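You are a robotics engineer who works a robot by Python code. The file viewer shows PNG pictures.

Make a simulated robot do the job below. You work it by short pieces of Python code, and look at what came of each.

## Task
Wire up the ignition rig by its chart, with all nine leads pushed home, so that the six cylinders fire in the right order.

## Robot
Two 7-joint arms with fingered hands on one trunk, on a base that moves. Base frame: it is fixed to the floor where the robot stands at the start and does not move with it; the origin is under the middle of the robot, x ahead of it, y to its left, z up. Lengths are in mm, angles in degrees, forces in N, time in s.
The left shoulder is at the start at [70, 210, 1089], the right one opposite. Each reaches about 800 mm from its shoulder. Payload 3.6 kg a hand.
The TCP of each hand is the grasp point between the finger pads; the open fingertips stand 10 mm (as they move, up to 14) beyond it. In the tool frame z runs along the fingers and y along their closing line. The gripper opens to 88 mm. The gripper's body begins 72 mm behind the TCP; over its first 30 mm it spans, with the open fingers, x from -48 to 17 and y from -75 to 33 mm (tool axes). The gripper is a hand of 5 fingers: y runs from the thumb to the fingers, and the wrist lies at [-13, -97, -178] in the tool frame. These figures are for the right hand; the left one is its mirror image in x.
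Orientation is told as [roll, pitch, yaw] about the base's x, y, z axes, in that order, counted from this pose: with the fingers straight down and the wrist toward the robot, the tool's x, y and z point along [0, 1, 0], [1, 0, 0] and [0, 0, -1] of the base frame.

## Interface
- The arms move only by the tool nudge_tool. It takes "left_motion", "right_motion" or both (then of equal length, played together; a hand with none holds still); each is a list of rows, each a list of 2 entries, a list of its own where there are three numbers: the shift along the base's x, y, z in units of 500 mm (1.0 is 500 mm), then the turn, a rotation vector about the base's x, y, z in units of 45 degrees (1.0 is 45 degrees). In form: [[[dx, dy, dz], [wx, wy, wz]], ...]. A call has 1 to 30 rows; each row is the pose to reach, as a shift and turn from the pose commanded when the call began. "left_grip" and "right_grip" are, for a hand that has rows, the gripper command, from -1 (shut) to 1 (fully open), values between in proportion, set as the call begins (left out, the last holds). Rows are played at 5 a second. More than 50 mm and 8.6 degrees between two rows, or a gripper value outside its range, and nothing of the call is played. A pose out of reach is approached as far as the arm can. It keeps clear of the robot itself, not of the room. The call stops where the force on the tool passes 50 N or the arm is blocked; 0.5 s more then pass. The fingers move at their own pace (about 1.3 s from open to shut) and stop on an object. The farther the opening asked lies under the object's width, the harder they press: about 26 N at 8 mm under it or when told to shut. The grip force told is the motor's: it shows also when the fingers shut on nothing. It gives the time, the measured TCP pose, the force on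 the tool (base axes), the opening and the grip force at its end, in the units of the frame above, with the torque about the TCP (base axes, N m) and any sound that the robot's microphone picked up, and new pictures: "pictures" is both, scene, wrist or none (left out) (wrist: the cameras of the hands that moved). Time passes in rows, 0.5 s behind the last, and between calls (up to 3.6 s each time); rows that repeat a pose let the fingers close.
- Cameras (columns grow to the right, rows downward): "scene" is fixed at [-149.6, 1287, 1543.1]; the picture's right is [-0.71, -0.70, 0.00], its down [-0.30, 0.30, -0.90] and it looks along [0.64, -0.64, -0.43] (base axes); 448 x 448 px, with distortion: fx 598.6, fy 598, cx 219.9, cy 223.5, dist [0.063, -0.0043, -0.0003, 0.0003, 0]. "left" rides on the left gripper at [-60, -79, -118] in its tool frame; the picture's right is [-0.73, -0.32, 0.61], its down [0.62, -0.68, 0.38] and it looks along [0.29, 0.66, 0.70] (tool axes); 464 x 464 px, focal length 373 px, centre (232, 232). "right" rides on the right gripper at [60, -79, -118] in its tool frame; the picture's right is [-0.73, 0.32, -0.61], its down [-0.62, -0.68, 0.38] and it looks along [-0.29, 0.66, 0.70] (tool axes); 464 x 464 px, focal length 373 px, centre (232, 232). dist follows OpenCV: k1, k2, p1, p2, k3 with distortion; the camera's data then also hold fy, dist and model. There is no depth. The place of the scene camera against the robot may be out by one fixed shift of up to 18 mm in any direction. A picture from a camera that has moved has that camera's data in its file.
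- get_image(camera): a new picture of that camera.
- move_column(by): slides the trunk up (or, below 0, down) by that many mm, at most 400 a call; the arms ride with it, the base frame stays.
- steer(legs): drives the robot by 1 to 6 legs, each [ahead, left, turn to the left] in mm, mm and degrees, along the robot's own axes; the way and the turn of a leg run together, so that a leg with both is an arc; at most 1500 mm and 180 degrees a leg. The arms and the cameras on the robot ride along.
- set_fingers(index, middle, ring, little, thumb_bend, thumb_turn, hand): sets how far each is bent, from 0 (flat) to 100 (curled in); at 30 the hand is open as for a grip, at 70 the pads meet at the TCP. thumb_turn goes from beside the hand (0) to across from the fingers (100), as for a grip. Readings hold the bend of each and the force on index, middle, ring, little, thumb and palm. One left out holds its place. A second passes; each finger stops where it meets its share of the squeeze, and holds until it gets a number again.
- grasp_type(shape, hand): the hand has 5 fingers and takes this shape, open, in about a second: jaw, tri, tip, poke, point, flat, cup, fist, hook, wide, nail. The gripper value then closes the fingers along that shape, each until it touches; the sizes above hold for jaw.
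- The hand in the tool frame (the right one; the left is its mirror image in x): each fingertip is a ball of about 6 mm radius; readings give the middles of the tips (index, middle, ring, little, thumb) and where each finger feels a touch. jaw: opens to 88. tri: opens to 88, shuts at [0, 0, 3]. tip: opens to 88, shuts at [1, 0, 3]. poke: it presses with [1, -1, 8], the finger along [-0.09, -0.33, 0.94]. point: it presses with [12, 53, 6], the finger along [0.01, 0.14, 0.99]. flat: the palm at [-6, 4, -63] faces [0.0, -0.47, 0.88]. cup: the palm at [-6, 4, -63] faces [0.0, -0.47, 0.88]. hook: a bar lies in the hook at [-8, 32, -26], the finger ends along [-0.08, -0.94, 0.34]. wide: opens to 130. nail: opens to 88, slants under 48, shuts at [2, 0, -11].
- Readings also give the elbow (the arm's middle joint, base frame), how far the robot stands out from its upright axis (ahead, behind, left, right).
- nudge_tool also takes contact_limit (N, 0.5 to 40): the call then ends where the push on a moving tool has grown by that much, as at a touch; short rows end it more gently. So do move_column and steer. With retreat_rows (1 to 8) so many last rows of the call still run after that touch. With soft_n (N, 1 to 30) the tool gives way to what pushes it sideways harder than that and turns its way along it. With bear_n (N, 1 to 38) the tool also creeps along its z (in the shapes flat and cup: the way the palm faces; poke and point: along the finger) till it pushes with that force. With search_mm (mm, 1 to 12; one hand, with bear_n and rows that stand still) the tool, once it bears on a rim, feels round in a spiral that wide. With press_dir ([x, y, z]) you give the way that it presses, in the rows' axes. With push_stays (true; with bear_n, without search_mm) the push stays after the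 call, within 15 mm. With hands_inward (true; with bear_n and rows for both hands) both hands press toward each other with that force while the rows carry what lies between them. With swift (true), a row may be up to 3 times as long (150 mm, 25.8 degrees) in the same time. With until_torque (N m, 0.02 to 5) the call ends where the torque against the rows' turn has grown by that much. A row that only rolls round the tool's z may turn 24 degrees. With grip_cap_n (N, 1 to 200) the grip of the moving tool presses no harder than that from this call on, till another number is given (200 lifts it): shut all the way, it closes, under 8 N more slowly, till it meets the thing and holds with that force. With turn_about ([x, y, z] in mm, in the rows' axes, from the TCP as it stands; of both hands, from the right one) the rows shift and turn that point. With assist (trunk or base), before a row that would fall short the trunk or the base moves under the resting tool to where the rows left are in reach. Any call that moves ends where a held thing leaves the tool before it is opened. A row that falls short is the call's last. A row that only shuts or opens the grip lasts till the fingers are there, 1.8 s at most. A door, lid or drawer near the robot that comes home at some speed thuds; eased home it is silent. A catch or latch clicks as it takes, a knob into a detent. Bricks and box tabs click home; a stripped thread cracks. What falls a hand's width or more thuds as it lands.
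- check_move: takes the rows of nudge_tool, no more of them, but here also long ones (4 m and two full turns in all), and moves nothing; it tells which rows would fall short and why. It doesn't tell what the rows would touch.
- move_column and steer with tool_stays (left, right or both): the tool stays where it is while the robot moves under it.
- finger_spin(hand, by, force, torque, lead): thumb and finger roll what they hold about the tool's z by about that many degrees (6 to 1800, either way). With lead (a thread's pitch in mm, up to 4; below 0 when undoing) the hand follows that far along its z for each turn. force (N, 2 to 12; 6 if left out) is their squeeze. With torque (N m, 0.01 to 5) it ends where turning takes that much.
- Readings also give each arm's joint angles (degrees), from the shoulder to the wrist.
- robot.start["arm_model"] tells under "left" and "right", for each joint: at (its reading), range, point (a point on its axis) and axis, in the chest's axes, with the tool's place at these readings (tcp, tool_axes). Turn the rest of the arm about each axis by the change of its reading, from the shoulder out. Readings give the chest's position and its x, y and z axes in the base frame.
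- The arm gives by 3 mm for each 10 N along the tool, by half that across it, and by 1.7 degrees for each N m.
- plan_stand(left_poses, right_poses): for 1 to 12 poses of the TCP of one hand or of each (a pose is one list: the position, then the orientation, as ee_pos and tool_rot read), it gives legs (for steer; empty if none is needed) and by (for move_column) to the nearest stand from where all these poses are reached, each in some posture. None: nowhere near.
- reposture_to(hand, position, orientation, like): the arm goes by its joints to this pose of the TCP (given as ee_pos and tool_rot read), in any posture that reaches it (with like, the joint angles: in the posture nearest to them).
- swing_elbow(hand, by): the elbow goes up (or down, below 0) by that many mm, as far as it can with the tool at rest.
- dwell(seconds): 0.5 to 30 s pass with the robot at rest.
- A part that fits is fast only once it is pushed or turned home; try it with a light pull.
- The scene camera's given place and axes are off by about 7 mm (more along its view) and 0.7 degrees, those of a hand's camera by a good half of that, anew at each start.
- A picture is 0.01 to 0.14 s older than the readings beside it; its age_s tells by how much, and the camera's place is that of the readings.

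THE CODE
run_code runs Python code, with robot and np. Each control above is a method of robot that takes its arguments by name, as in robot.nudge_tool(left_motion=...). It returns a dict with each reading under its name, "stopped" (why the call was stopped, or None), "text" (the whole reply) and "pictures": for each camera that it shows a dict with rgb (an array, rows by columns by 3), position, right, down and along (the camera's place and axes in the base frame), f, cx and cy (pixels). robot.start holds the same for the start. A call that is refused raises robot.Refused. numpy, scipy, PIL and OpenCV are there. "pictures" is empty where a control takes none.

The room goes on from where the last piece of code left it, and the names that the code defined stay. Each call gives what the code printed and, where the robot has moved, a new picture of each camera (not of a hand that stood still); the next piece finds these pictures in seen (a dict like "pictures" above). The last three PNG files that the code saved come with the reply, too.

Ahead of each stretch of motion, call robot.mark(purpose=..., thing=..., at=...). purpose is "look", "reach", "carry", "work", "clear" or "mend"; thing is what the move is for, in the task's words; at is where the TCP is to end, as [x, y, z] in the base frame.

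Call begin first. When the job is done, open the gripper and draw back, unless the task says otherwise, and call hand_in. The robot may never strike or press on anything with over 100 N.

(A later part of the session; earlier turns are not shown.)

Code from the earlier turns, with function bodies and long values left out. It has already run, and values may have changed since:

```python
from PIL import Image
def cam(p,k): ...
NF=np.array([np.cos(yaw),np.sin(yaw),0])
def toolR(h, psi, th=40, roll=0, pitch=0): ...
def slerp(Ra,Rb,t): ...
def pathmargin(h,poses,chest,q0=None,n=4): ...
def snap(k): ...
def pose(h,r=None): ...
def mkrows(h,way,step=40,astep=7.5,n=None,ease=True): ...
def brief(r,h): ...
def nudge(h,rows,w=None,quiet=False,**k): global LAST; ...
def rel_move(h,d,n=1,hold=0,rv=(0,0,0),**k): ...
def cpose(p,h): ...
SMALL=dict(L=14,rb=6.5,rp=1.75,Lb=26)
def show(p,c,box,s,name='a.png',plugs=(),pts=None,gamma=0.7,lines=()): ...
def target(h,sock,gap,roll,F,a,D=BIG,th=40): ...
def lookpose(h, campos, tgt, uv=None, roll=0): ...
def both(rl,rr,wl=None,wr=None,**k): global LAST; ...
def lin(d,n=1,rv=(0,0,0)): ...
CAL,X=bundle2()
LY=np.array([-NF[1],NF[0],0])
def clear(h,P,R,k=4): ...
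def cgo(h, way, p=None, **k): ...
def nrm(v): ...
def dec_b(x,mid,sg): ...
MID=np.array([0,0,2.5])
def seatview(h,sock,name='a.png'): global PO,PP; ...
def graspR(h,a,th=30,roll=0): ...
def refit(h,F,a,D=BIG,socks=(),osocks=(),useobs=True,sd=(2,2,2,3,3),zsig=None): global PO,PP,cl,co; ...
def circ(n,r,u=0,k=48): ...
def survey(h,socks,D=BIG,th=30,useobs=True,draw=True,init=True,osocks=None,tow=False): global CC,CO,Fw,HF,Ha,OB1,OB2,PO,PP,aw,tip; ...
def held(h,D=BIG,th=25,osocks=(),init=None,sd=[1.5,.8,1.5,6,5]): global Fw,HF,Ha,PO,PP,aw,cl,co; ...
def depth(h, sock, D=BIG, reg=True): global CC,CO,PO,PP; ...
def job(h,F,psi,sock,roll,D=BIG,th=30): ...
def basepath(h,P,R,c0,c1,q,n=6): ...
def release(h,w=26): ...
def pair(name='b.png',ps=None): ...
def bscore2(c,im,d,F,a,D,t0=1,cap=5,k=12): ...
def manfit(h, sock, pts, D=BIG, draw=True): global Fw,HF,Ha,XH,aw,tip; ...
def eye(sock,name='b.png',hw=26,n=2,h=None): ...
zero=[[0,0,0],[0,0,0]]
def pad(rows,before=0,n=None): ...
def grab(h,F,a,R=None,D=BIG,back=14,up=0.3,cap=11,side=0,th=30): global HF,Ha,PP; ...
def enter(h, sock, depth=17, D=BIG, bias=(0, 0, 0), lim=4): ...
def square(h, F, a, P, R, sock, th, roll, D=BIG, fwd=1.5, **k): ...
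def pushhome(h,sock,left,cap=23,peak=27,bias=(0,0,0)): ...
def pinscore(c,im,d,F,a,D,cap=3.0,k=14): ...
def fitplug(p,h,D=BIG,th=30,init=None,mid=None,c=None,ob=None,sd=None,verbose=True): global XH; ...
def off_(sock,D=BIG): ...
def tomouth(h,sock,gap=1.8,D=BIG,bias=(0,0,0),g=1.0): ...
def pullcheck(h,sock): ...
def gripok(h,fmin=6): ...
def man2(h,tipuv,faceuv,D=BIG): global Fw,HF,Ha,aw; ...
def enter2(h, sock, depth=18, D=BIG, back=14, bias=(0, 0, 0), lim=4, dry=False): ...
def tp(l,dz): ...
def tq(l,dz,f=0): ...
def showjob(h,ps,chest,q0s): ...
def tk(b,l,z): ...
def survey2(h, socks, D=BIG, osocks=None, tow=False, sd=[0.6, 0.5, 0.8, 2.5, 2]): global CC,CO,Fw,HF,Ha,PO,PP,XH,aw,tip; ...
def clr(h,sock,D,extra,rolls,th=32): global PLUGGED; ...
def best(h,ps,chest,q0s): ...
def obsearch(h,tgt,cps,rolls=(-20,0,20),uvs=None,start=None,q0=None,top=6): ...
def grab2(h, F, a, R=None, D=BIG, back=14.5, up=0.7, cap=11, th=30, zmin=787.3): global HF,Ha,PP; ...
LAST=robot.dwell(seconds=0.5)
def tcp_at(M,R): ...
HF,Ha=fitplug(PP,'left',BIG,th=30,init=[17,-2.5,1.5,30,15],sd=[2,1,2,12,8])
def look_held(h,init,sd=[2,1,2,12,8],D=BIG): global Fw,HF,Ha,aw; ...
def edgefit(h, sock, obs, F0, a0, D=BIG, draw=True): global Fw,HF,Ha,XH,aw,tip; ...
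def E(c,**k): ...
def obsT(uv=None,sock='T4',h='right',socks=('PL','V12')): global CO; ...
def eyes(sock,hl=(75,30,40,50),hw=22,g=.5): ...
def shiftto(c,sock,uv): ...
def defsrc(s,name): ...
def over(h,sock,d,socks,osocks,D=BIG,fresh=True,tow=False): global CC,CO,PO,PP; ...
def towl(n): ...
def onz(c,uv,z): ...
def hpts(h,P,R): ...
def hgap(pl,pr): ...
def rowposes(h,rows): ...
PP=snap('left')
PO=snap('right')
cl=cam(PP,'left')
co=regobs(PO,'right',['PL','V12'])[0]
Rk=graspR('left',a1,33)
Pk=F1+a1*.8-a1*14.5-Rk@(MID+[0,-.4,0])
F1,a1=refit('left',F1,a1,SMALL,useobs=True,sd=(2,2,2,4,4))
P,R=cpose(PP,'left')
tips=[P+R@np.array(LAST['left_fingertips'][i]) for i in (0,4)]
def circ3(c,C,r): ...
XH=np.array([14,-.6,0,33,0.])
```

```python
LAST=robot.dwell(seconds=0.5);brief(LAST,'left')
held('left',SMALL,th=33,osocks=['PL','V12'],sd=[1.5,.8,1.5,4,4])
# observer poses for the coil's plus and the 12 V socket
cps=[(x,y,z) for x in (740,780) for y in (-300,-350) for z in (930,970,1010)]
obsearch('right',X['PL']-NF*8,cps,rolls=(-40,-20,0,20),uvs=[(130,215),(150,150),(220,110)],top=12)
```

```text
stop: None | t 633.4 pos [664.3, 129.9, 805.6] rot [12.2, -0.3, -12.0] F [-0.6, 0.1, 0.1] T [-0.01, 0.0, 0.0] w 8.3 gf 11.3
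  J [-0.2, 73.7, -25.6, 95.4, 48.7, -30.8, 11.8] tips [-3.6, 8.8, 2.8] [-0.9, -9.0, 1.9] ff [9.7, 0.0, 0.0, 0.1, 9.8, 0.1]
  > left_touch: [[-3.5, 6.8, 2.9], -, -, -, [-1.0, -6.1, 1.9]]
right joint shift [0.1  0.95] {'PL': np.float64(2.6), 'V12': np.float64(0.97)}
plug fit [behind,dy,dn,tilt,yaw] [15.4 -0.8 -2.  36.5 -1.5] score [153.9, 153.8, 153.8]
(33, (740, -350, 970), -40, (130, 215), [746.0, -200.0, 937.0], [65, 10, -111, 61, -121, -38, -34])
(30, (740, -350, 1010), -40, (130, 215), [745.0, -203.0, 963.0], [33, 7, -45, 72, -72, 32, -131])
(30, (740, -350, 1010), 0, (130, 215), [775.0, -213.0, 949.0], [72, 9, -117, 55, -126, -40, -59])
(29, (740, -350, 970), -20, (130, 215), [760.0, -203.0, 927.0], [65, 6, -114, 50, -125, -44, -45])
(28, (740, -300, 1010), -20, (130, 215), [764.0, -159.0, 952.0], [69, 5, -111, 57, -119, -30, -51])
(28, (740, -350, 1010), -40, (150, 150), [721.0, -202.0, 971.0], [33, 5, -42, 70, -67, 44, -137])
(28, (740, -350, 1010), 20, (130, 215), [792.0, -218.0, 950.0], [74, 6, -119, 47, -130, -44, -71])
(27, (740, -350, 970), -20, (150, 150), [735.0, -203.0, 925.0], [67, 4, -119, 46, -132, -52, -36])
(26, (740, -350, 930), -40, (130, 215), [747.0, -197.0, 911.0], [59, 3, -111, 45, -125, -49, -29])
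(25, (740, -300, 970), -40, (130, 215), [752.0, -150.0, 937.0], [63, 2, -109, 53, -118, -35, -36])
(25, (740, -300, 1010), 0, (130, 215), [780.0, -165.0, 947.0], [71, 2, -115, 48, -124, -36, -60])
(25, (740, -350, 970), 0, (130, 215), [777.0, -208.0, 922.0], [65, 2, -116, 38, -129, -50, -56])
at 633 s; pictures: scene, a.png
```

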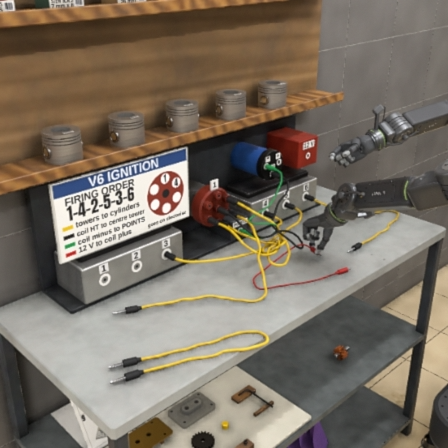

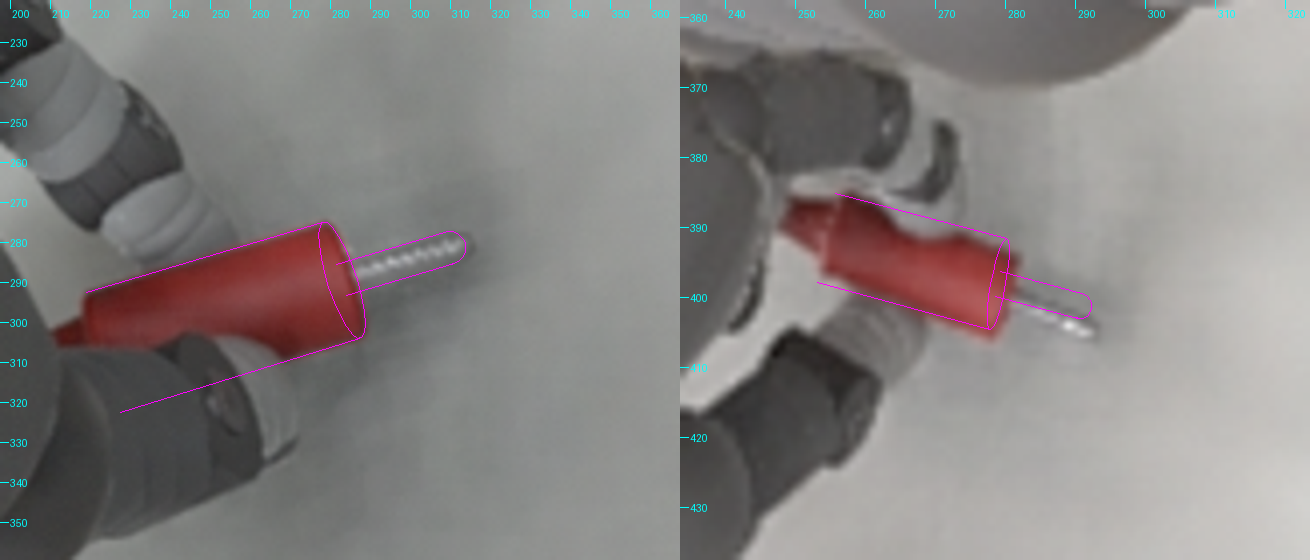

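```python
Po,Ro=lookpose('right',np.array([742,-300,972.]),X['PL']-NF*8,uv=(130,215),roll=-35)
Pt,Rt=target('left','PL',13,-18,HF,Ha,SMALL,35)
cur=pose('left');W1=(np.array([668,112,862.]),slerp(cur[1],Rt,.2));W2=(np.array([735,62,945.]),slerp(cur[1],Rt,.7))
print([(round(m),q) for m,q in pathmargin('left',[cur,W1,W2,(Pt,Rt),(Pt+NF*28,Rt)],np.array(LAST['chest position']),q0=np.array(LAST['left_joint angles']))])
rr=mkrows('right',[(Po,Ro)]);rl=mkrows('left',[W1],n=len(rr));print(len(rr),[round(hgap(a,b)) for a,b in zip(rowposes('left',rl),rowposes('right',rr))],hgap((Pt,Rt),(Po,Ro)))
ck=robot.check_move(left_motion=rl,right_motion=rr)['text'];print(ck[:200])
if ck.startswith('every'):
    robot.mark(purpose='carry',thing='red plug to the plus of the coil',at=Pt.round().tolist())
    both(rl,rr)
    PP=snap('left');PO=snap('right');pair('b.png')
    HF,Ha=fitplug(PP,'left',SMALL,th=33,init=XH,sd=[1.5,.8,1.5,6,5]);P,R=cpose(PP,'left');cl=cam(PP,'left');q=cl.proj(P+R@HF);show(PP,cl,(q[0]-85,q[1]-70,q[0]+85,q[1]+70),5,'a.png',plugs=[(P+R@HF,R@Ha,SMALL)])
```

```text
[(49, array([  1.,  74., -28.,  95.,  50., -30.,  11.])), (35, array([ -8.,  83., -22., 109.,  22., -34.,  63.])), (3, array([  7.,  44.,  -9., 116.,  -8., -78.,  82.])), (14, array([ 29.,  -7.,  16.,  95., -53., -67.,  74.])), (15, array([ 34.,  -6.,  16.,  87., -55., -66.,  78.]))]
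5 [161, 175, 186, 203, 213] 100.25647051734299
every row is in reach
left fingertips at the last pose, as now bent (base frame): [[678.0, 110.0, 859.0], [657.0, 112.0, 910.0], [652.0, 125.0, 915.0], [649.0, 133.0, 919.0], [659.0, 110.0, 856.0]]
ri
stop: None | t 635.0 pos [668.3, 111.6, 860.6] rot [6.6, -10.1, 5.6] F [-0.8, 0.0, -0.3] T [0.01, -0.03, 0.01] w 8.2 gf 11.2
  J [-18.5, 72.1, -2.6, 109.1, 27.9, -39.6, 45.3] tips [-3.6, 8.8, 2.8] [-2.2, -9.7, 2.1] ff [9.7, 0.0, 0.0, 0.0, 9.7, 0.0]
  > left_touch: [[-3.6, 6.8, 2.9], -, -, -, [-2.9, -5.9, 1.5]]
  > left joints allow a turn about the tool's z of: [20.0, -40.0]
  > right joints allow a turn about the tool's z of: [60.0, -30.0]
stop: None | t 635.0 pos [753.8, -153.7, 932.7] rot [115.6, 25.4, 22.4] F [-0.4, 0.2, 0.0] T [0.01, 0.04, 0.01] w 27.1 gf 0.0
  J [57.0, 3.6, -96.1, 52.5, -137.9, -31.2, -32.6] tips [-0.2, 19.5, 2.6] [0.2, -21.0, 3.2] ff [0.1, 0.0, 0.0, 0.0, 0.1, 0.1]
  > left_touch: [[-3.6, 6.8, 2.9], -, -, -, [-2.9, -5.9, 1.5]]
  > left joints allow a turn about the tool's z of: [20.0, -40.0]
  > right joints allow a turn about the tool's z of: [60.0, -30.0]
plug fit [behind,dy,dn,tilt,yaw] [17.3 -0.3 -0.9 33.4  7. ] score [113.8]
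at 635 s; pictures: scene, right, left, b.png, a.png
```

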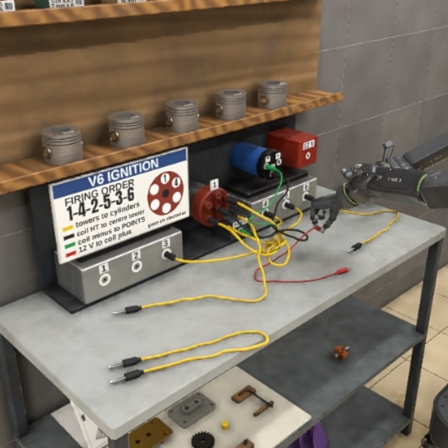

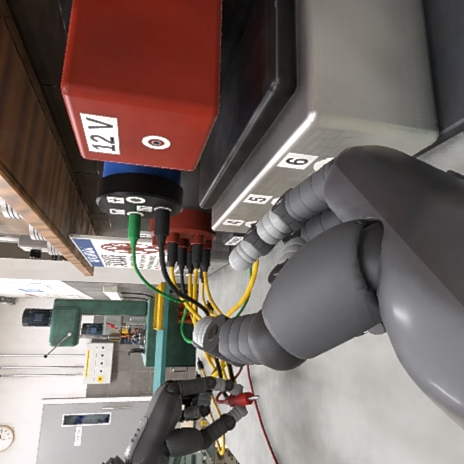

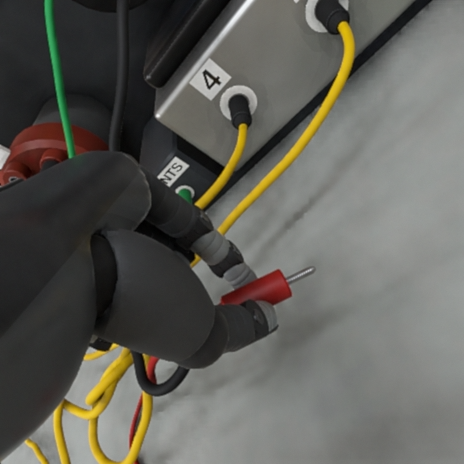

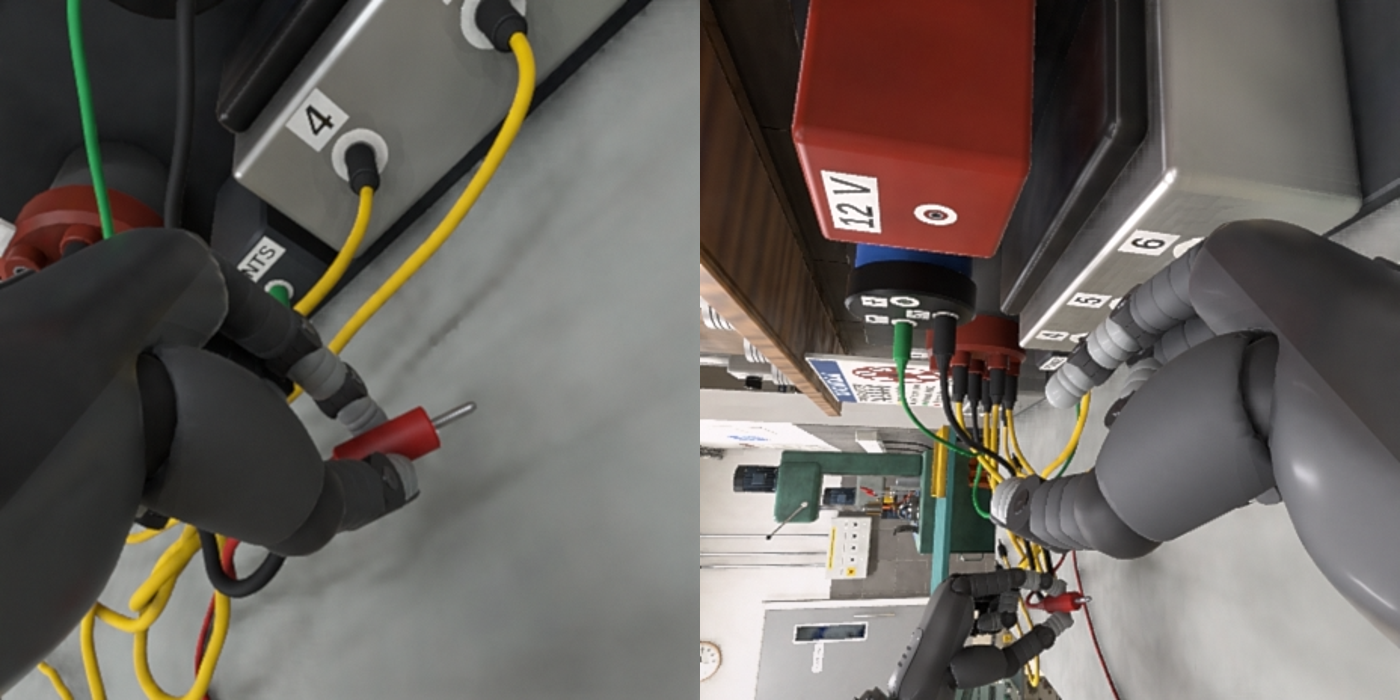

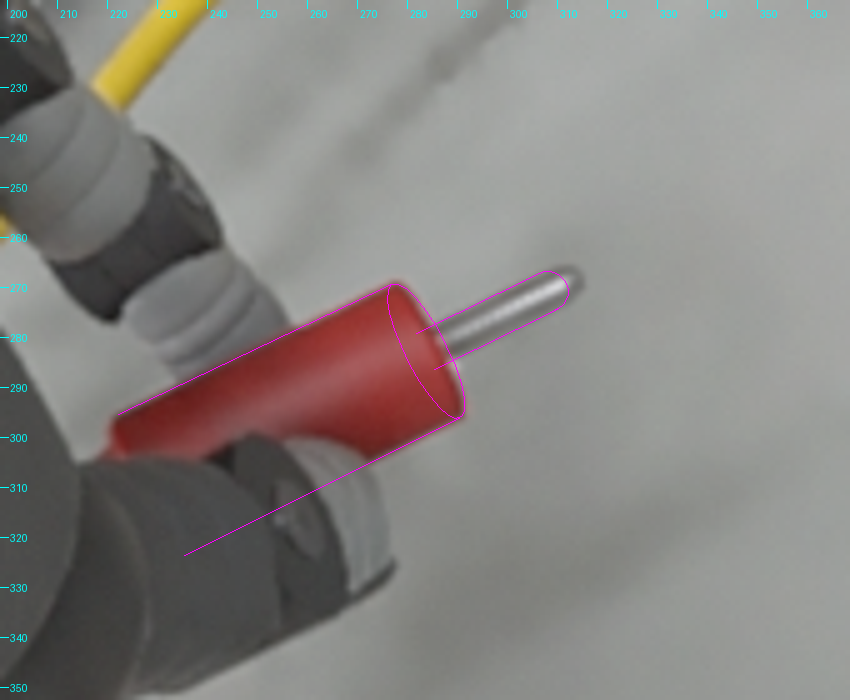

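```python
F_,a_=dec_b(np.array([[17.3,-.5,-1.5,32,3]]),MID,-1);Pt,Rt=target('left','PL',13,-22,F_[0],a_[0],SMALL,33)
cur=pose('left');ch=np.array(LAST['chest position']);qn=np.array(LAST['left_joint angles'])
for psi,th,ro,p in [(-35,25,-15,(745,62,930)),(-35,30,-25,(745,62,930)),(-30,35,-25,(755,55,940)),(-45,30,-20,(730,62,920))]:
    W2=(np.array(p,float),toolR('left',psi,th,ro))
    print([(round(m),q) for m,q in pathmargin('left',[cur,W2,(Pt,Rt),(Pt+NF*28,Rt)],ch,q0=qn)][1:])
print(clear('left',Pt+NF*28,Rt))
W2=(np.array([752,55,938.]),toolR('left',-30,32,-24));rows=mkrows('left',[W2,(Pt,Rt)]);print(len(rows),[round(hgap(a,pose('right'))) for a in rowposes('left',rows)])
ck=robot.check_move(left_motion=rows)['text'];print(ck[:300])
```

```text
[(11, array([  6.,  49.,  -9., 112.,   5., -70.,  86.])), (14, array([ 30.,  -7.,  16.,  95., -54., -67.,  67.])), (15, array([ 34.,  -6.,  15.,  87., -56., -66.,  71.]))]
[(24, array([ -1.,  30.,   5., 113., -10., -57.,  72.])), (14, array([ 30.,  -7.,  16.,  95., -54., -67.,  67.])), (15, array([ 34.,  -6.,  15.,  87., -56., -66.,  71.]))]
[(25, array([  1.,  24.,   6., 113., -15., -56.,  73.])), (14, array([ 30.,  -7.,  16.,  95., -54., -67.,  67.])), (15, array([ 34.,  -6.,  15.,  87., -56., -66.,  71.]))]
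[(30, array([ -7.,  43.,   5., 114.,   7., -50.,  73.])), (14, array([ 30.,  -7.,  16.,  95., -54., -67.,  67.])), (15, array([ 34.,  -6.,  15.,  87., -56., -66.,  71.]))]
[(14, 'pip1', 'coil'), (24, 'pip2', 'plugMI'), (27, 'pip2', 'coil'), (28, 'pip3', 'plugMI')]
13 [211, 206, 199, 189, 176, 162, 145, 130, 118, 110, 111, 107, 104]
every row is in reach
left fingertips at the last pose, as now bent (base frame): [[821.0, 58.0, 983.0], [783.0, 37.0, 1016.0], [768.0, 37.0, 1013.0], [758.0, 39.0, 1011.0], [819.0, 41.0, 976.0]]
at 635 s; pictures: scene
```

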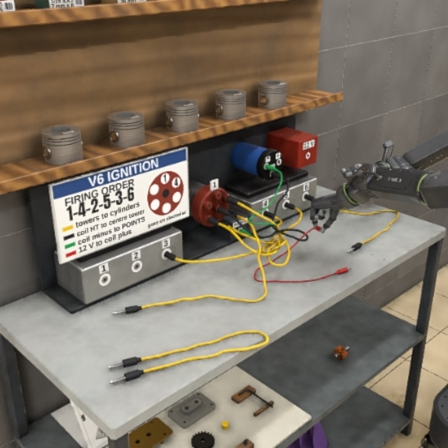

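```python
nudge('left',rows)
survey('left',['PL','V12'],SMALL,th=33,osocks=['PL','V12']);pair('b.png');eye('PL','c.png',hw=30)
```

```text
stop: None | t 639.2 pos [818.3, 49.8, 980.6] rot [-30.7, -21.9, 84.2] F [0.1, 0.0, -0.3] T [0.01, 0.0, -0.01] w 8.6 gf 10.8
  J [27.8, 9.4, -0.3, 95.0, -42.5, -80.0, 78.5] tips [-3.6, 8.8, 2.8] [-1.2, -10.5, 2.1] ff [9.8, 0.0, 0.0, 0.1, 9.9, 0.0]
  > left_touch: [[-2.6, 5.3, 3.3], -, -, -, [-2.5, -6.2, 1.1]]
  > left joints allow a turn about the tool's z of: [300.0, -50.0]
left PL [ 0.9 -3.1] 2.38; cam shift [-0.8 -0.3 -1. ] [-0.02  0.01  0.01] res 0.1
right joint shift [-1.1  -1.75] {'PL': np.float64(2.0), 'V12': np.float64(1.34)}
plug fit [behind,dy,dn,tilt,yaw] [17.2 -1.  -1.6 26.1 -0.2] score [105.3]
tip rel socket: in -12.1 left -2.9 up 1.6 | axis yaw -5.2 pitch 4.2
plug fit [behind,dy,dn,tilt,yaw] [17.3 -0.4 -0.5 23.9 -1.4] score [192.6, 192.8, 192.8]
tip rel socket: in -12.1 left -2.9 up 1.7 | axis yaw -7.2 pitch 5.8
at 639 s; pictures: scene, left, a.png, b.png, c.png
```

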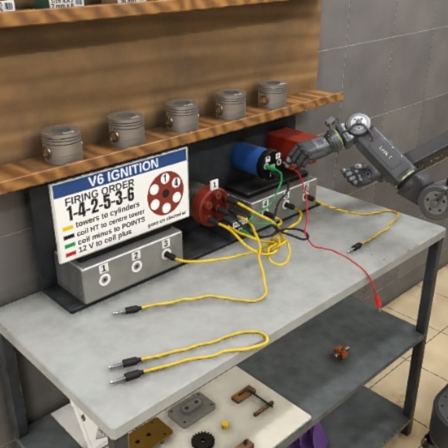

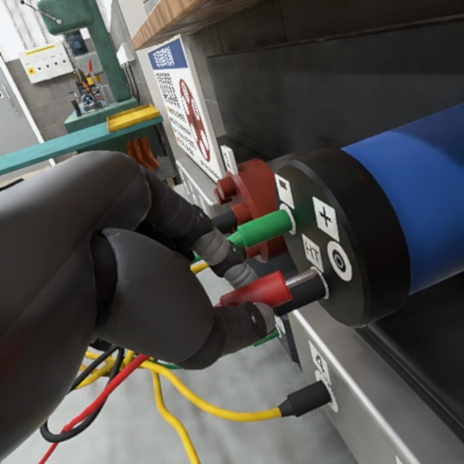

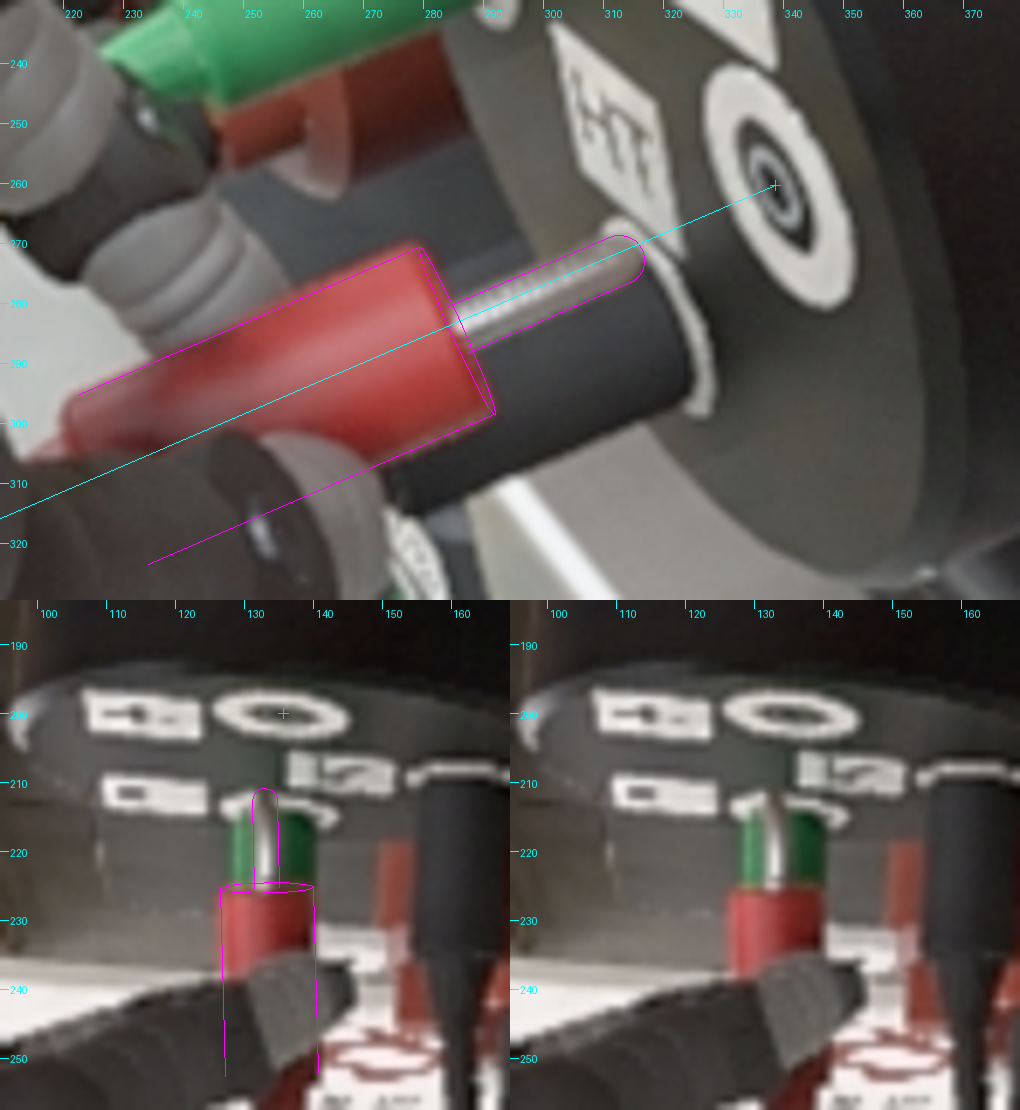

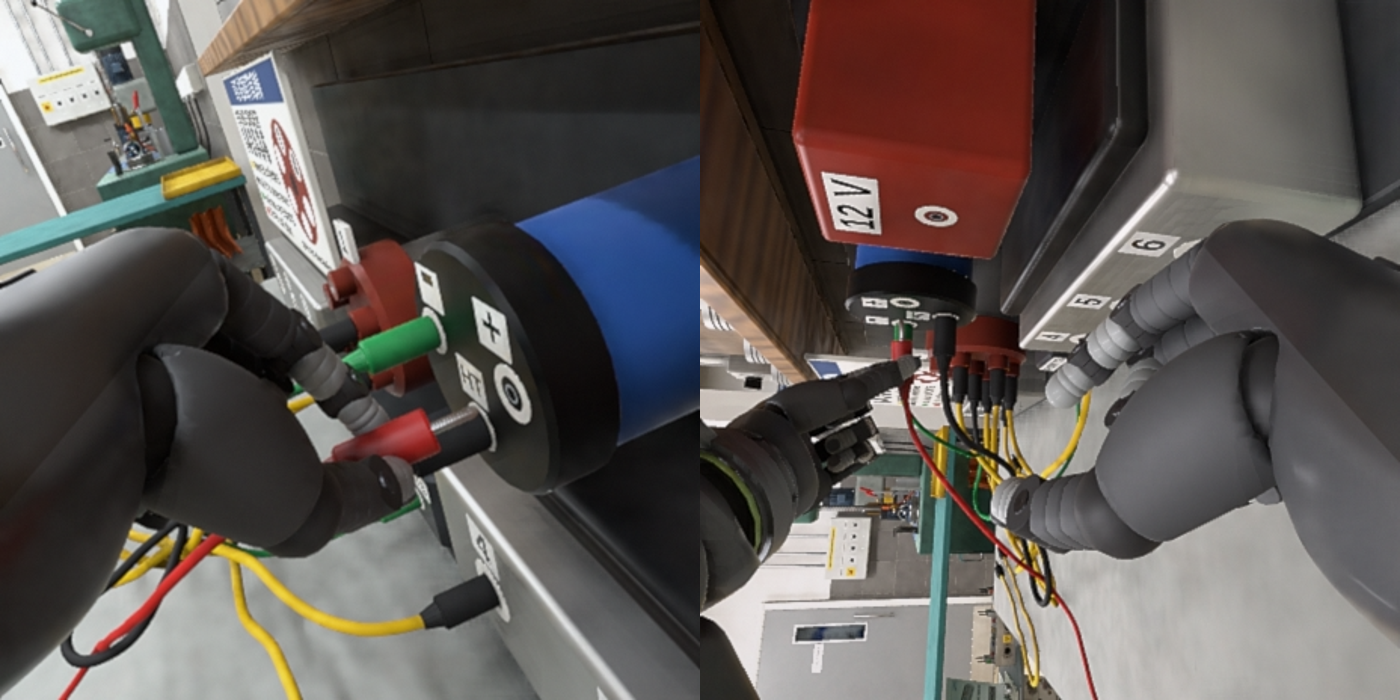

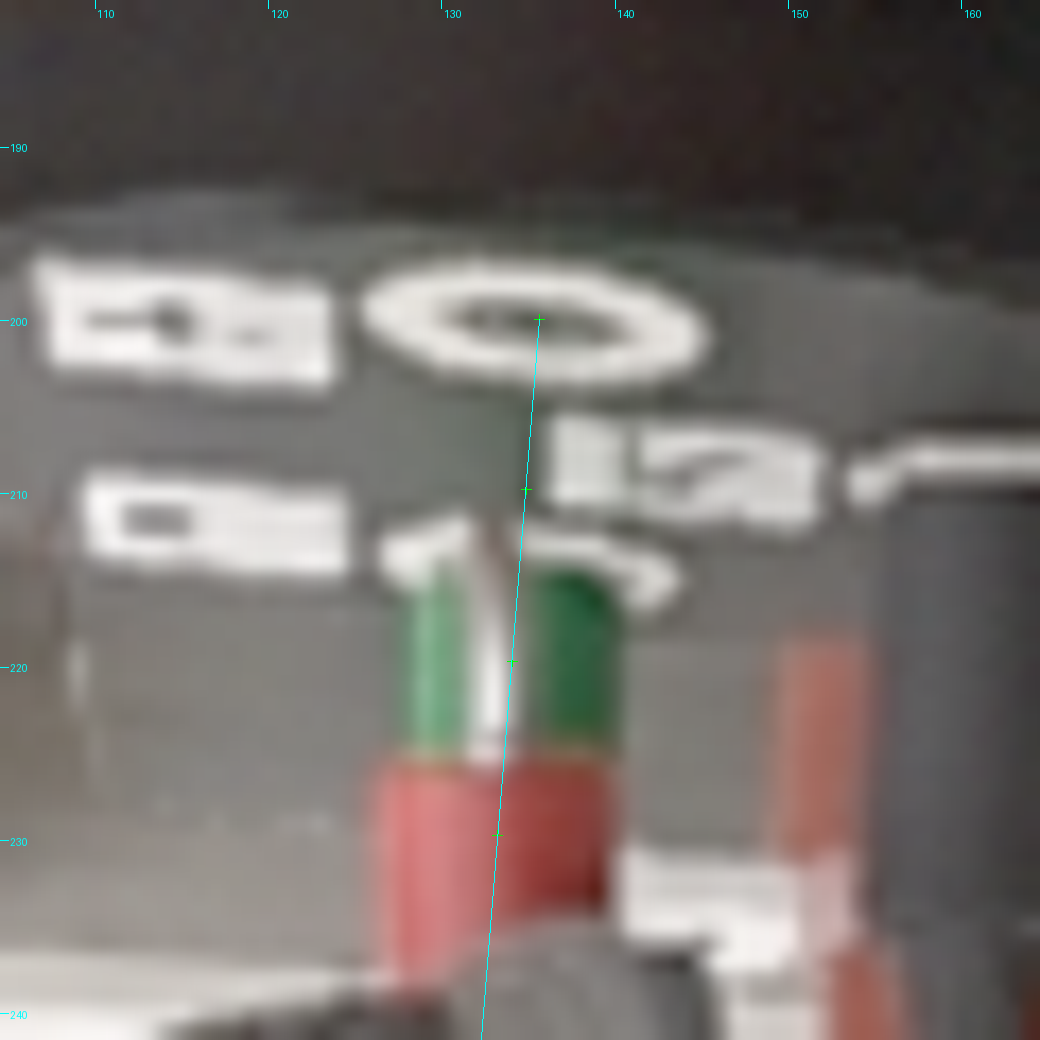

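```python
manfit('left','PL',[(133.2,216),(133.3,224),(133.0,228),(133.1,233)],SMALL,draw=False)
tomouth('left','PL',2,D=SMALL)
survey2('left',['PL'],SMALL,osocks=['PL','V12']);eye('PL','c.png',hw=22)
```

```text
manual fit [17.3 -0.9 -1.4 26.4  0. ] 106.2
tip rel socket: in -12.0 left -2.5 up 1.4 | axis yaw -5.0 pitch 4.0
stop: None | t 643.0 pos [827.3, 52.9, 978.4] rot [-30.7, -21.9, 84.2] F [0.0, 1.3, -0.5] T [0.03, 0.01, -0.03] w 8.5 gf 10.4
  J [29.3, 9.4, -0.3, 92.3, -42.5, -78.9, 79.2] tips [-3.6, 8.8, 2.8] [-4.2, -10.0, 2.2] ff [9.7, 0.1, 0.0, 0.0, 9.7, 0.0]
  > left_touch: [[-2.3, 5.6, 3.3], -, -, -, [-4.1, -5.7, 3.2]]
  > left joints allow a turn about the tool's z of: [290.0, -150.0]
left PL [ 0.9 -1.5] 2.27; cam shift [-0.6 -0.1 -0.4] [-0.01  0.01  0.01] res 0.0
right joint shift [-1.1  -1.65] {'PL': np.float64(1.99), 'V12': np.float64(1.37)}
kept fit [17.7 -0.7 -1.9 24.5  2.1] 100.4
tip rel socket: in -2.3 left 1.7 up 1.8 | axis yaw -3.7 pitch 6.6
at 643 s; pictures: scene, left, a.png, c.png
```

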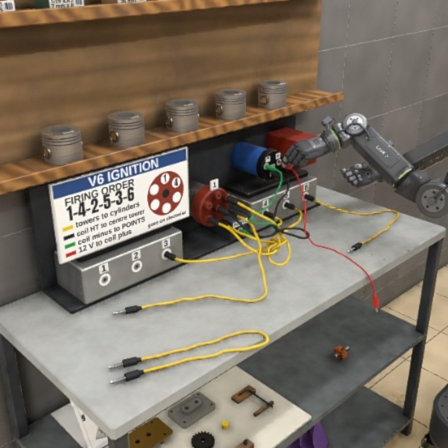

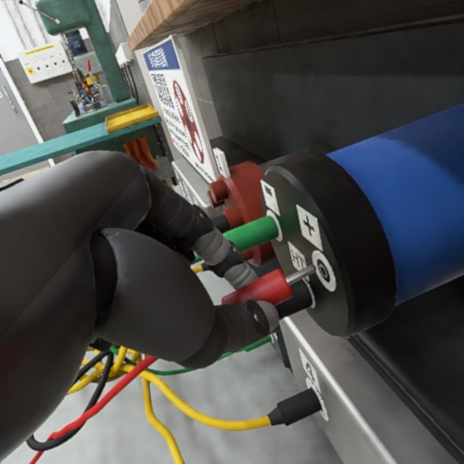

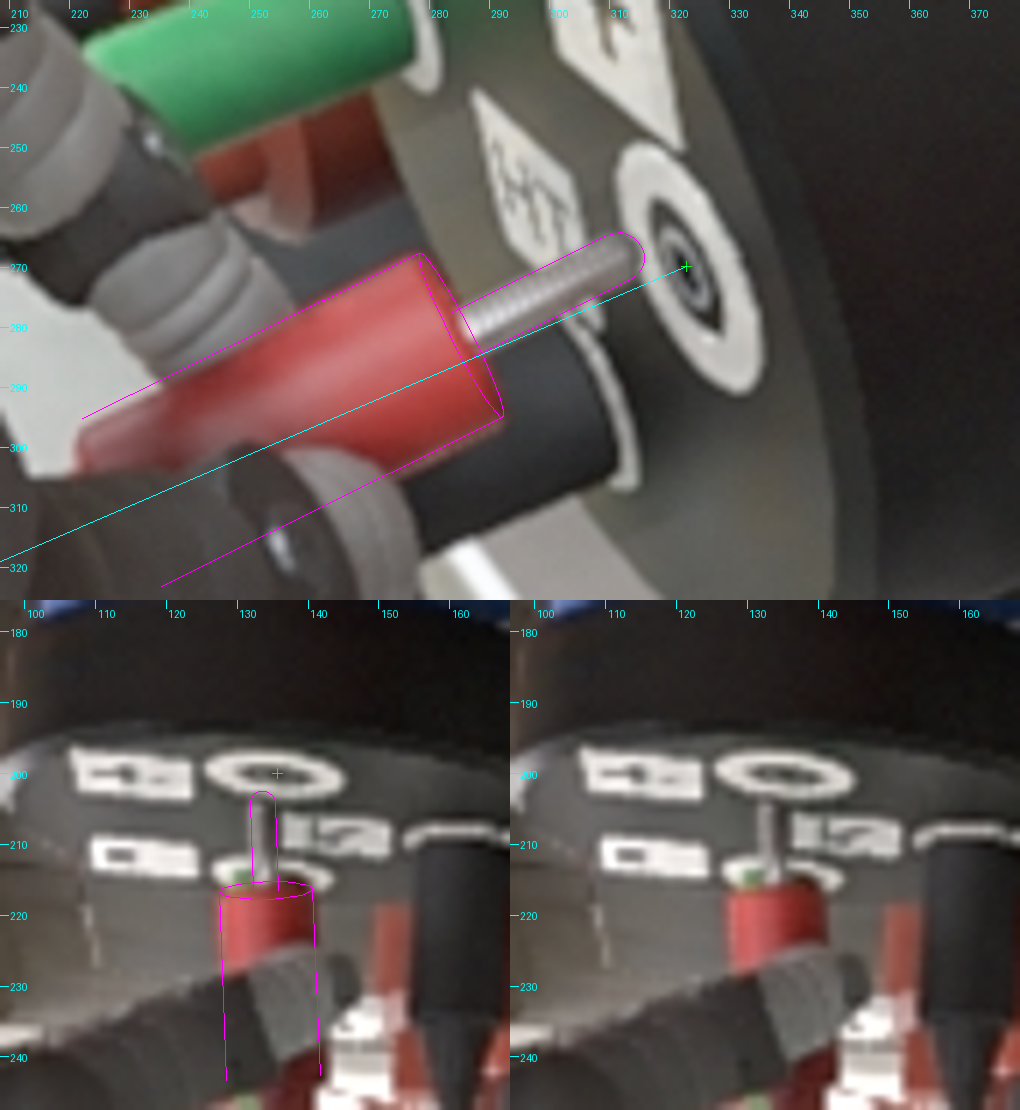

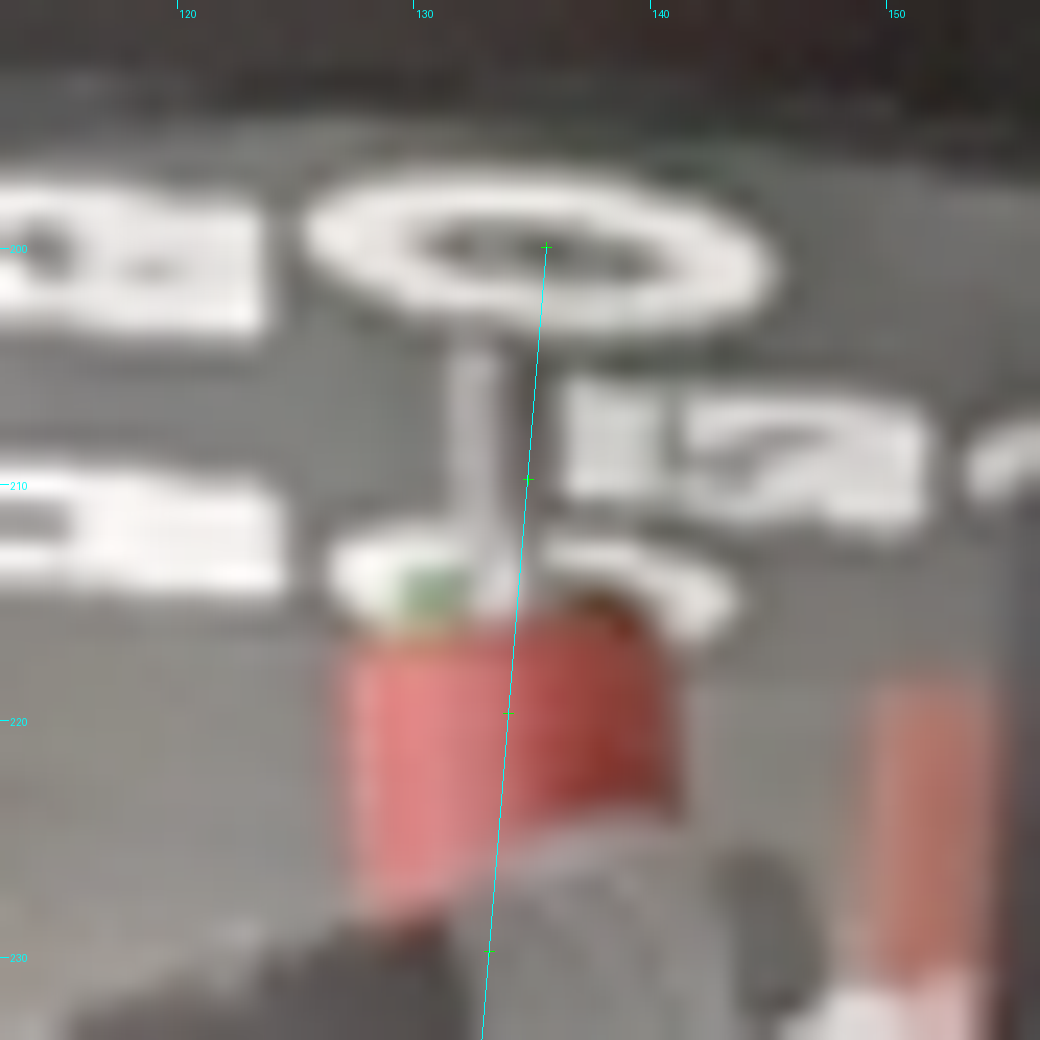

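```python
survey2('left',['PL'],SMALL,osocks=['PL','V12']);Image.open('a.png').save('c.png')
if off_('PL',SMALL)<4.5:
    robot.mark(purpose='work',thing='red plug into the plus of the coil',at=(X['PL']-NF*22).round().tolist())
    enter2('left','PL',9,SMALL,back=14,lim=5)
    F,a,P,R=depth('left','PL',SMALL,d0=7,sd=2.5)
    seatview('left','PL','b.png')
```

```text
left PL [ 1.1 -1.2] 2.32; cam shift [-0.6  0.  -0.3] [-0.    0.01  0.01] res 0.0
right joint shift [-1.  -1.7] {'PL': np.float64(2.09), 'V12': np.float64(1.22)}
kept fit [17.8 -0.8 -1.7 24.1  2.5] 106.4
tip rel socket: in -2.3 left 1.9 up 2.2 | axis yaw -3.5 pitch 7.1
stop: stopped in row 8 (left hand): the force on the tool changed by as much as was asked; the commanded pose now lies on the row's line, as far along as the tool got | t 645.5 pos [834.0, 49.4, 980.7] rot [-30.6, -21.9, 84.3] F [-3.2, 0.9, -0.3] T [-0.02, 0.03, 0.01] w 8.4 gf 11.3
  J [30.9, 8.9, -0.7, 90.2, -43.1, -78.6, 79.6] tips [-3.6, 8.8, 2.8] [-2.9, -10.0, 2.1] ff [10.0, 0.0, 0.0, 0.0, 9.9, 0.0]
  > left_touch: [[-3.3, 6.3, 3.0], -, -, -, [-2.7, -6.8, 1.9]]
  > left joints allow a turn about the tool's z of: [290.0, -140.0]
  > stopped in row 8 (left hand): the force on the tool changed by as much as was asked; the commanded pose now lies on the row's line, as far along as the tool got
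right joint shift [1.3  0.35] {'PL': np.float64(1.97)}
left PL [-1.4 -0.1] 2.04; cam shift [ 0.5 -0.3 -0.1] [-0.   -0.   -0.01] res 0.0
depth 5.5 yaw -3.1 pitch 0.9
body centre in tool [-3.7 -0.4  4. ] axis [-0.87  0.01  0.5 ]
at 646 s; pictures: scene, left, c.png, a.png, b.png
```

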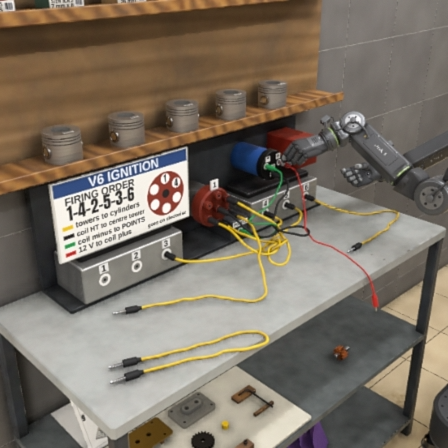

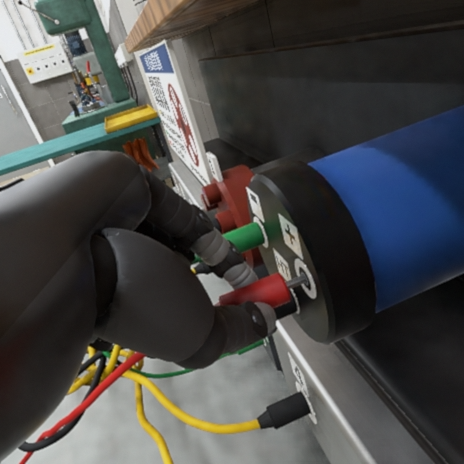

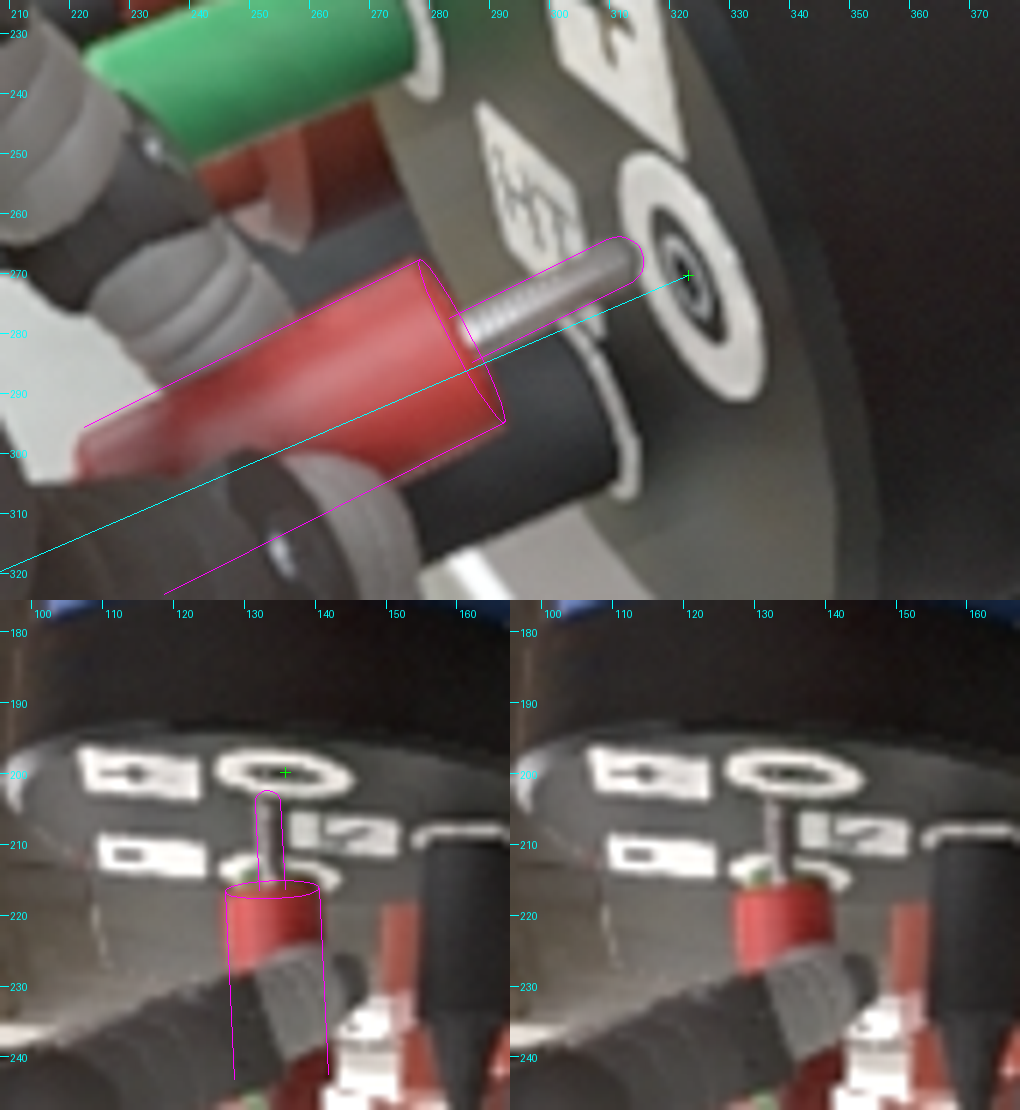

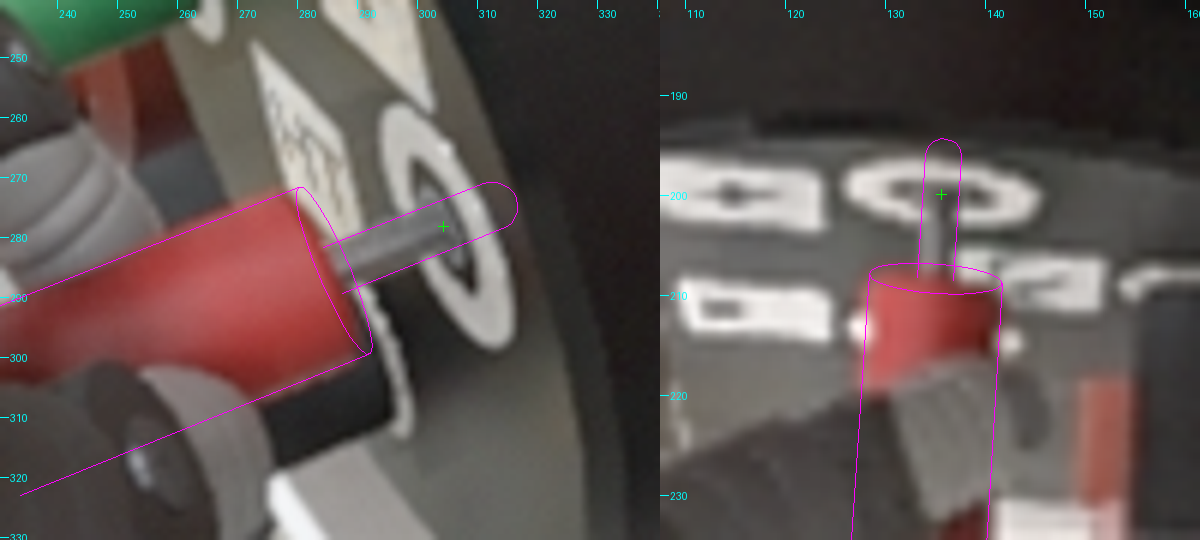

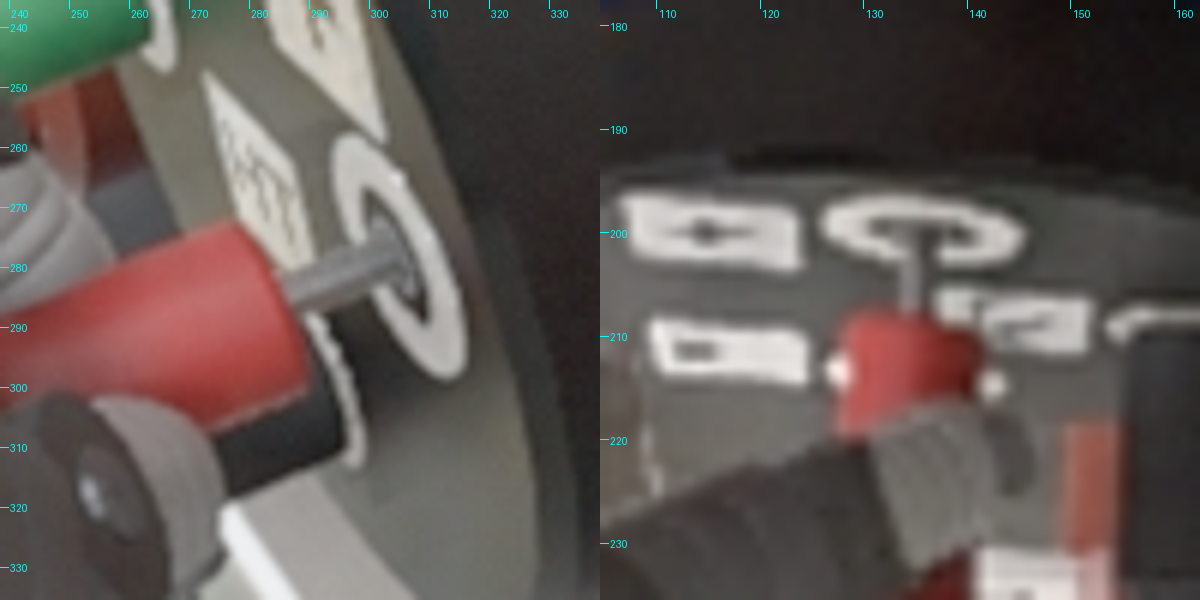

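```python
nudge('left',[[((-LY*1.0+NF*1)/500).tolist(),[0,0,0]],[((-LY*1.1+NF*3.5)/500).tolist(),[0,0,0]]],contact_limit=6)
F,a,P,R=depth('left','PL',SMALL,d0=7,sd=2);Image.open('a.png').save('c.png')
dp=(F-X['PL'])@NF+14;f=max(-(np.array(LAST['left_wrist_force'])@NF),0);print(dp,f)
if 5.5<dp<12:
    r=nudge('left',[zero]*2+lin(NF*(14.5-dp+(20-f)*.45),5),w=0,grip_cap_n=26,contact_limit=26-f);seatview('left','PL')
```

```text
stop: None | t 646.5 pos [838.1, 47.9, 981.0] rot [-30.7, -21.9, 84.3] F [-4.5, 1.0, -1.9] T [0.02, 0.01, 0.05] w 8.4 gf 11.2
  J [31.4, 8.7, -0.9, 89.3, -43.4, -78.5, 80.0] tips [-3.6, 8.8, 2.8] [-2.9, -10.0, 2.1] ff [10.6, 0.0, 0.0, 0.0, 9.7, 0.0]
  > left_touch: [[-3.4, 6.1, 3.4], -, -, -, [-3.9, -6.2, 1.5]]
  > left joints allow a turn about the tool's z of: [290.0, -140.0]
right joint shift [1.25 0.45] {'PL': np.float64(1.95)}
left PL [-0.1  0.7] 1.95; cam shift [0.1 0.1 0.2] [ 0. -0. -0.] res 0.0
depth 11.1 yaw -1.2 pitch 2.6
body centre in tool [-6.5 -0.6  4.1] axis [-0.87  0.05  0.49]
11.117337001551348 4.537697050915736
stop: None | t 648.2 pos [843.7, 47.2, 982.1] rot [-30.5, -21.8, 84.5] F [-17.9, 0.3, -0.6] T [0.03, -0.01, 0.04] w 6.7 gf 25.1
  J [33.1, 8.4, -1.1, 86.5, -43.9, -77.9, 80.6] tips [-1.4, 9.6, 3.0] [-0.1, -8.9, 2.1] ff [25.0, 0.0, 0.1, 0.0, 26.8, 0.1]
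  > left_touch: [[-0.4, 7.1, 3.5], -, -, -, [0.7, -4.9, 2.4]]
  > left joints allow a turn about the tool's z of: [280.0, -130.0]
at 648 s; pictures: scene, left, c.png, a.png
```

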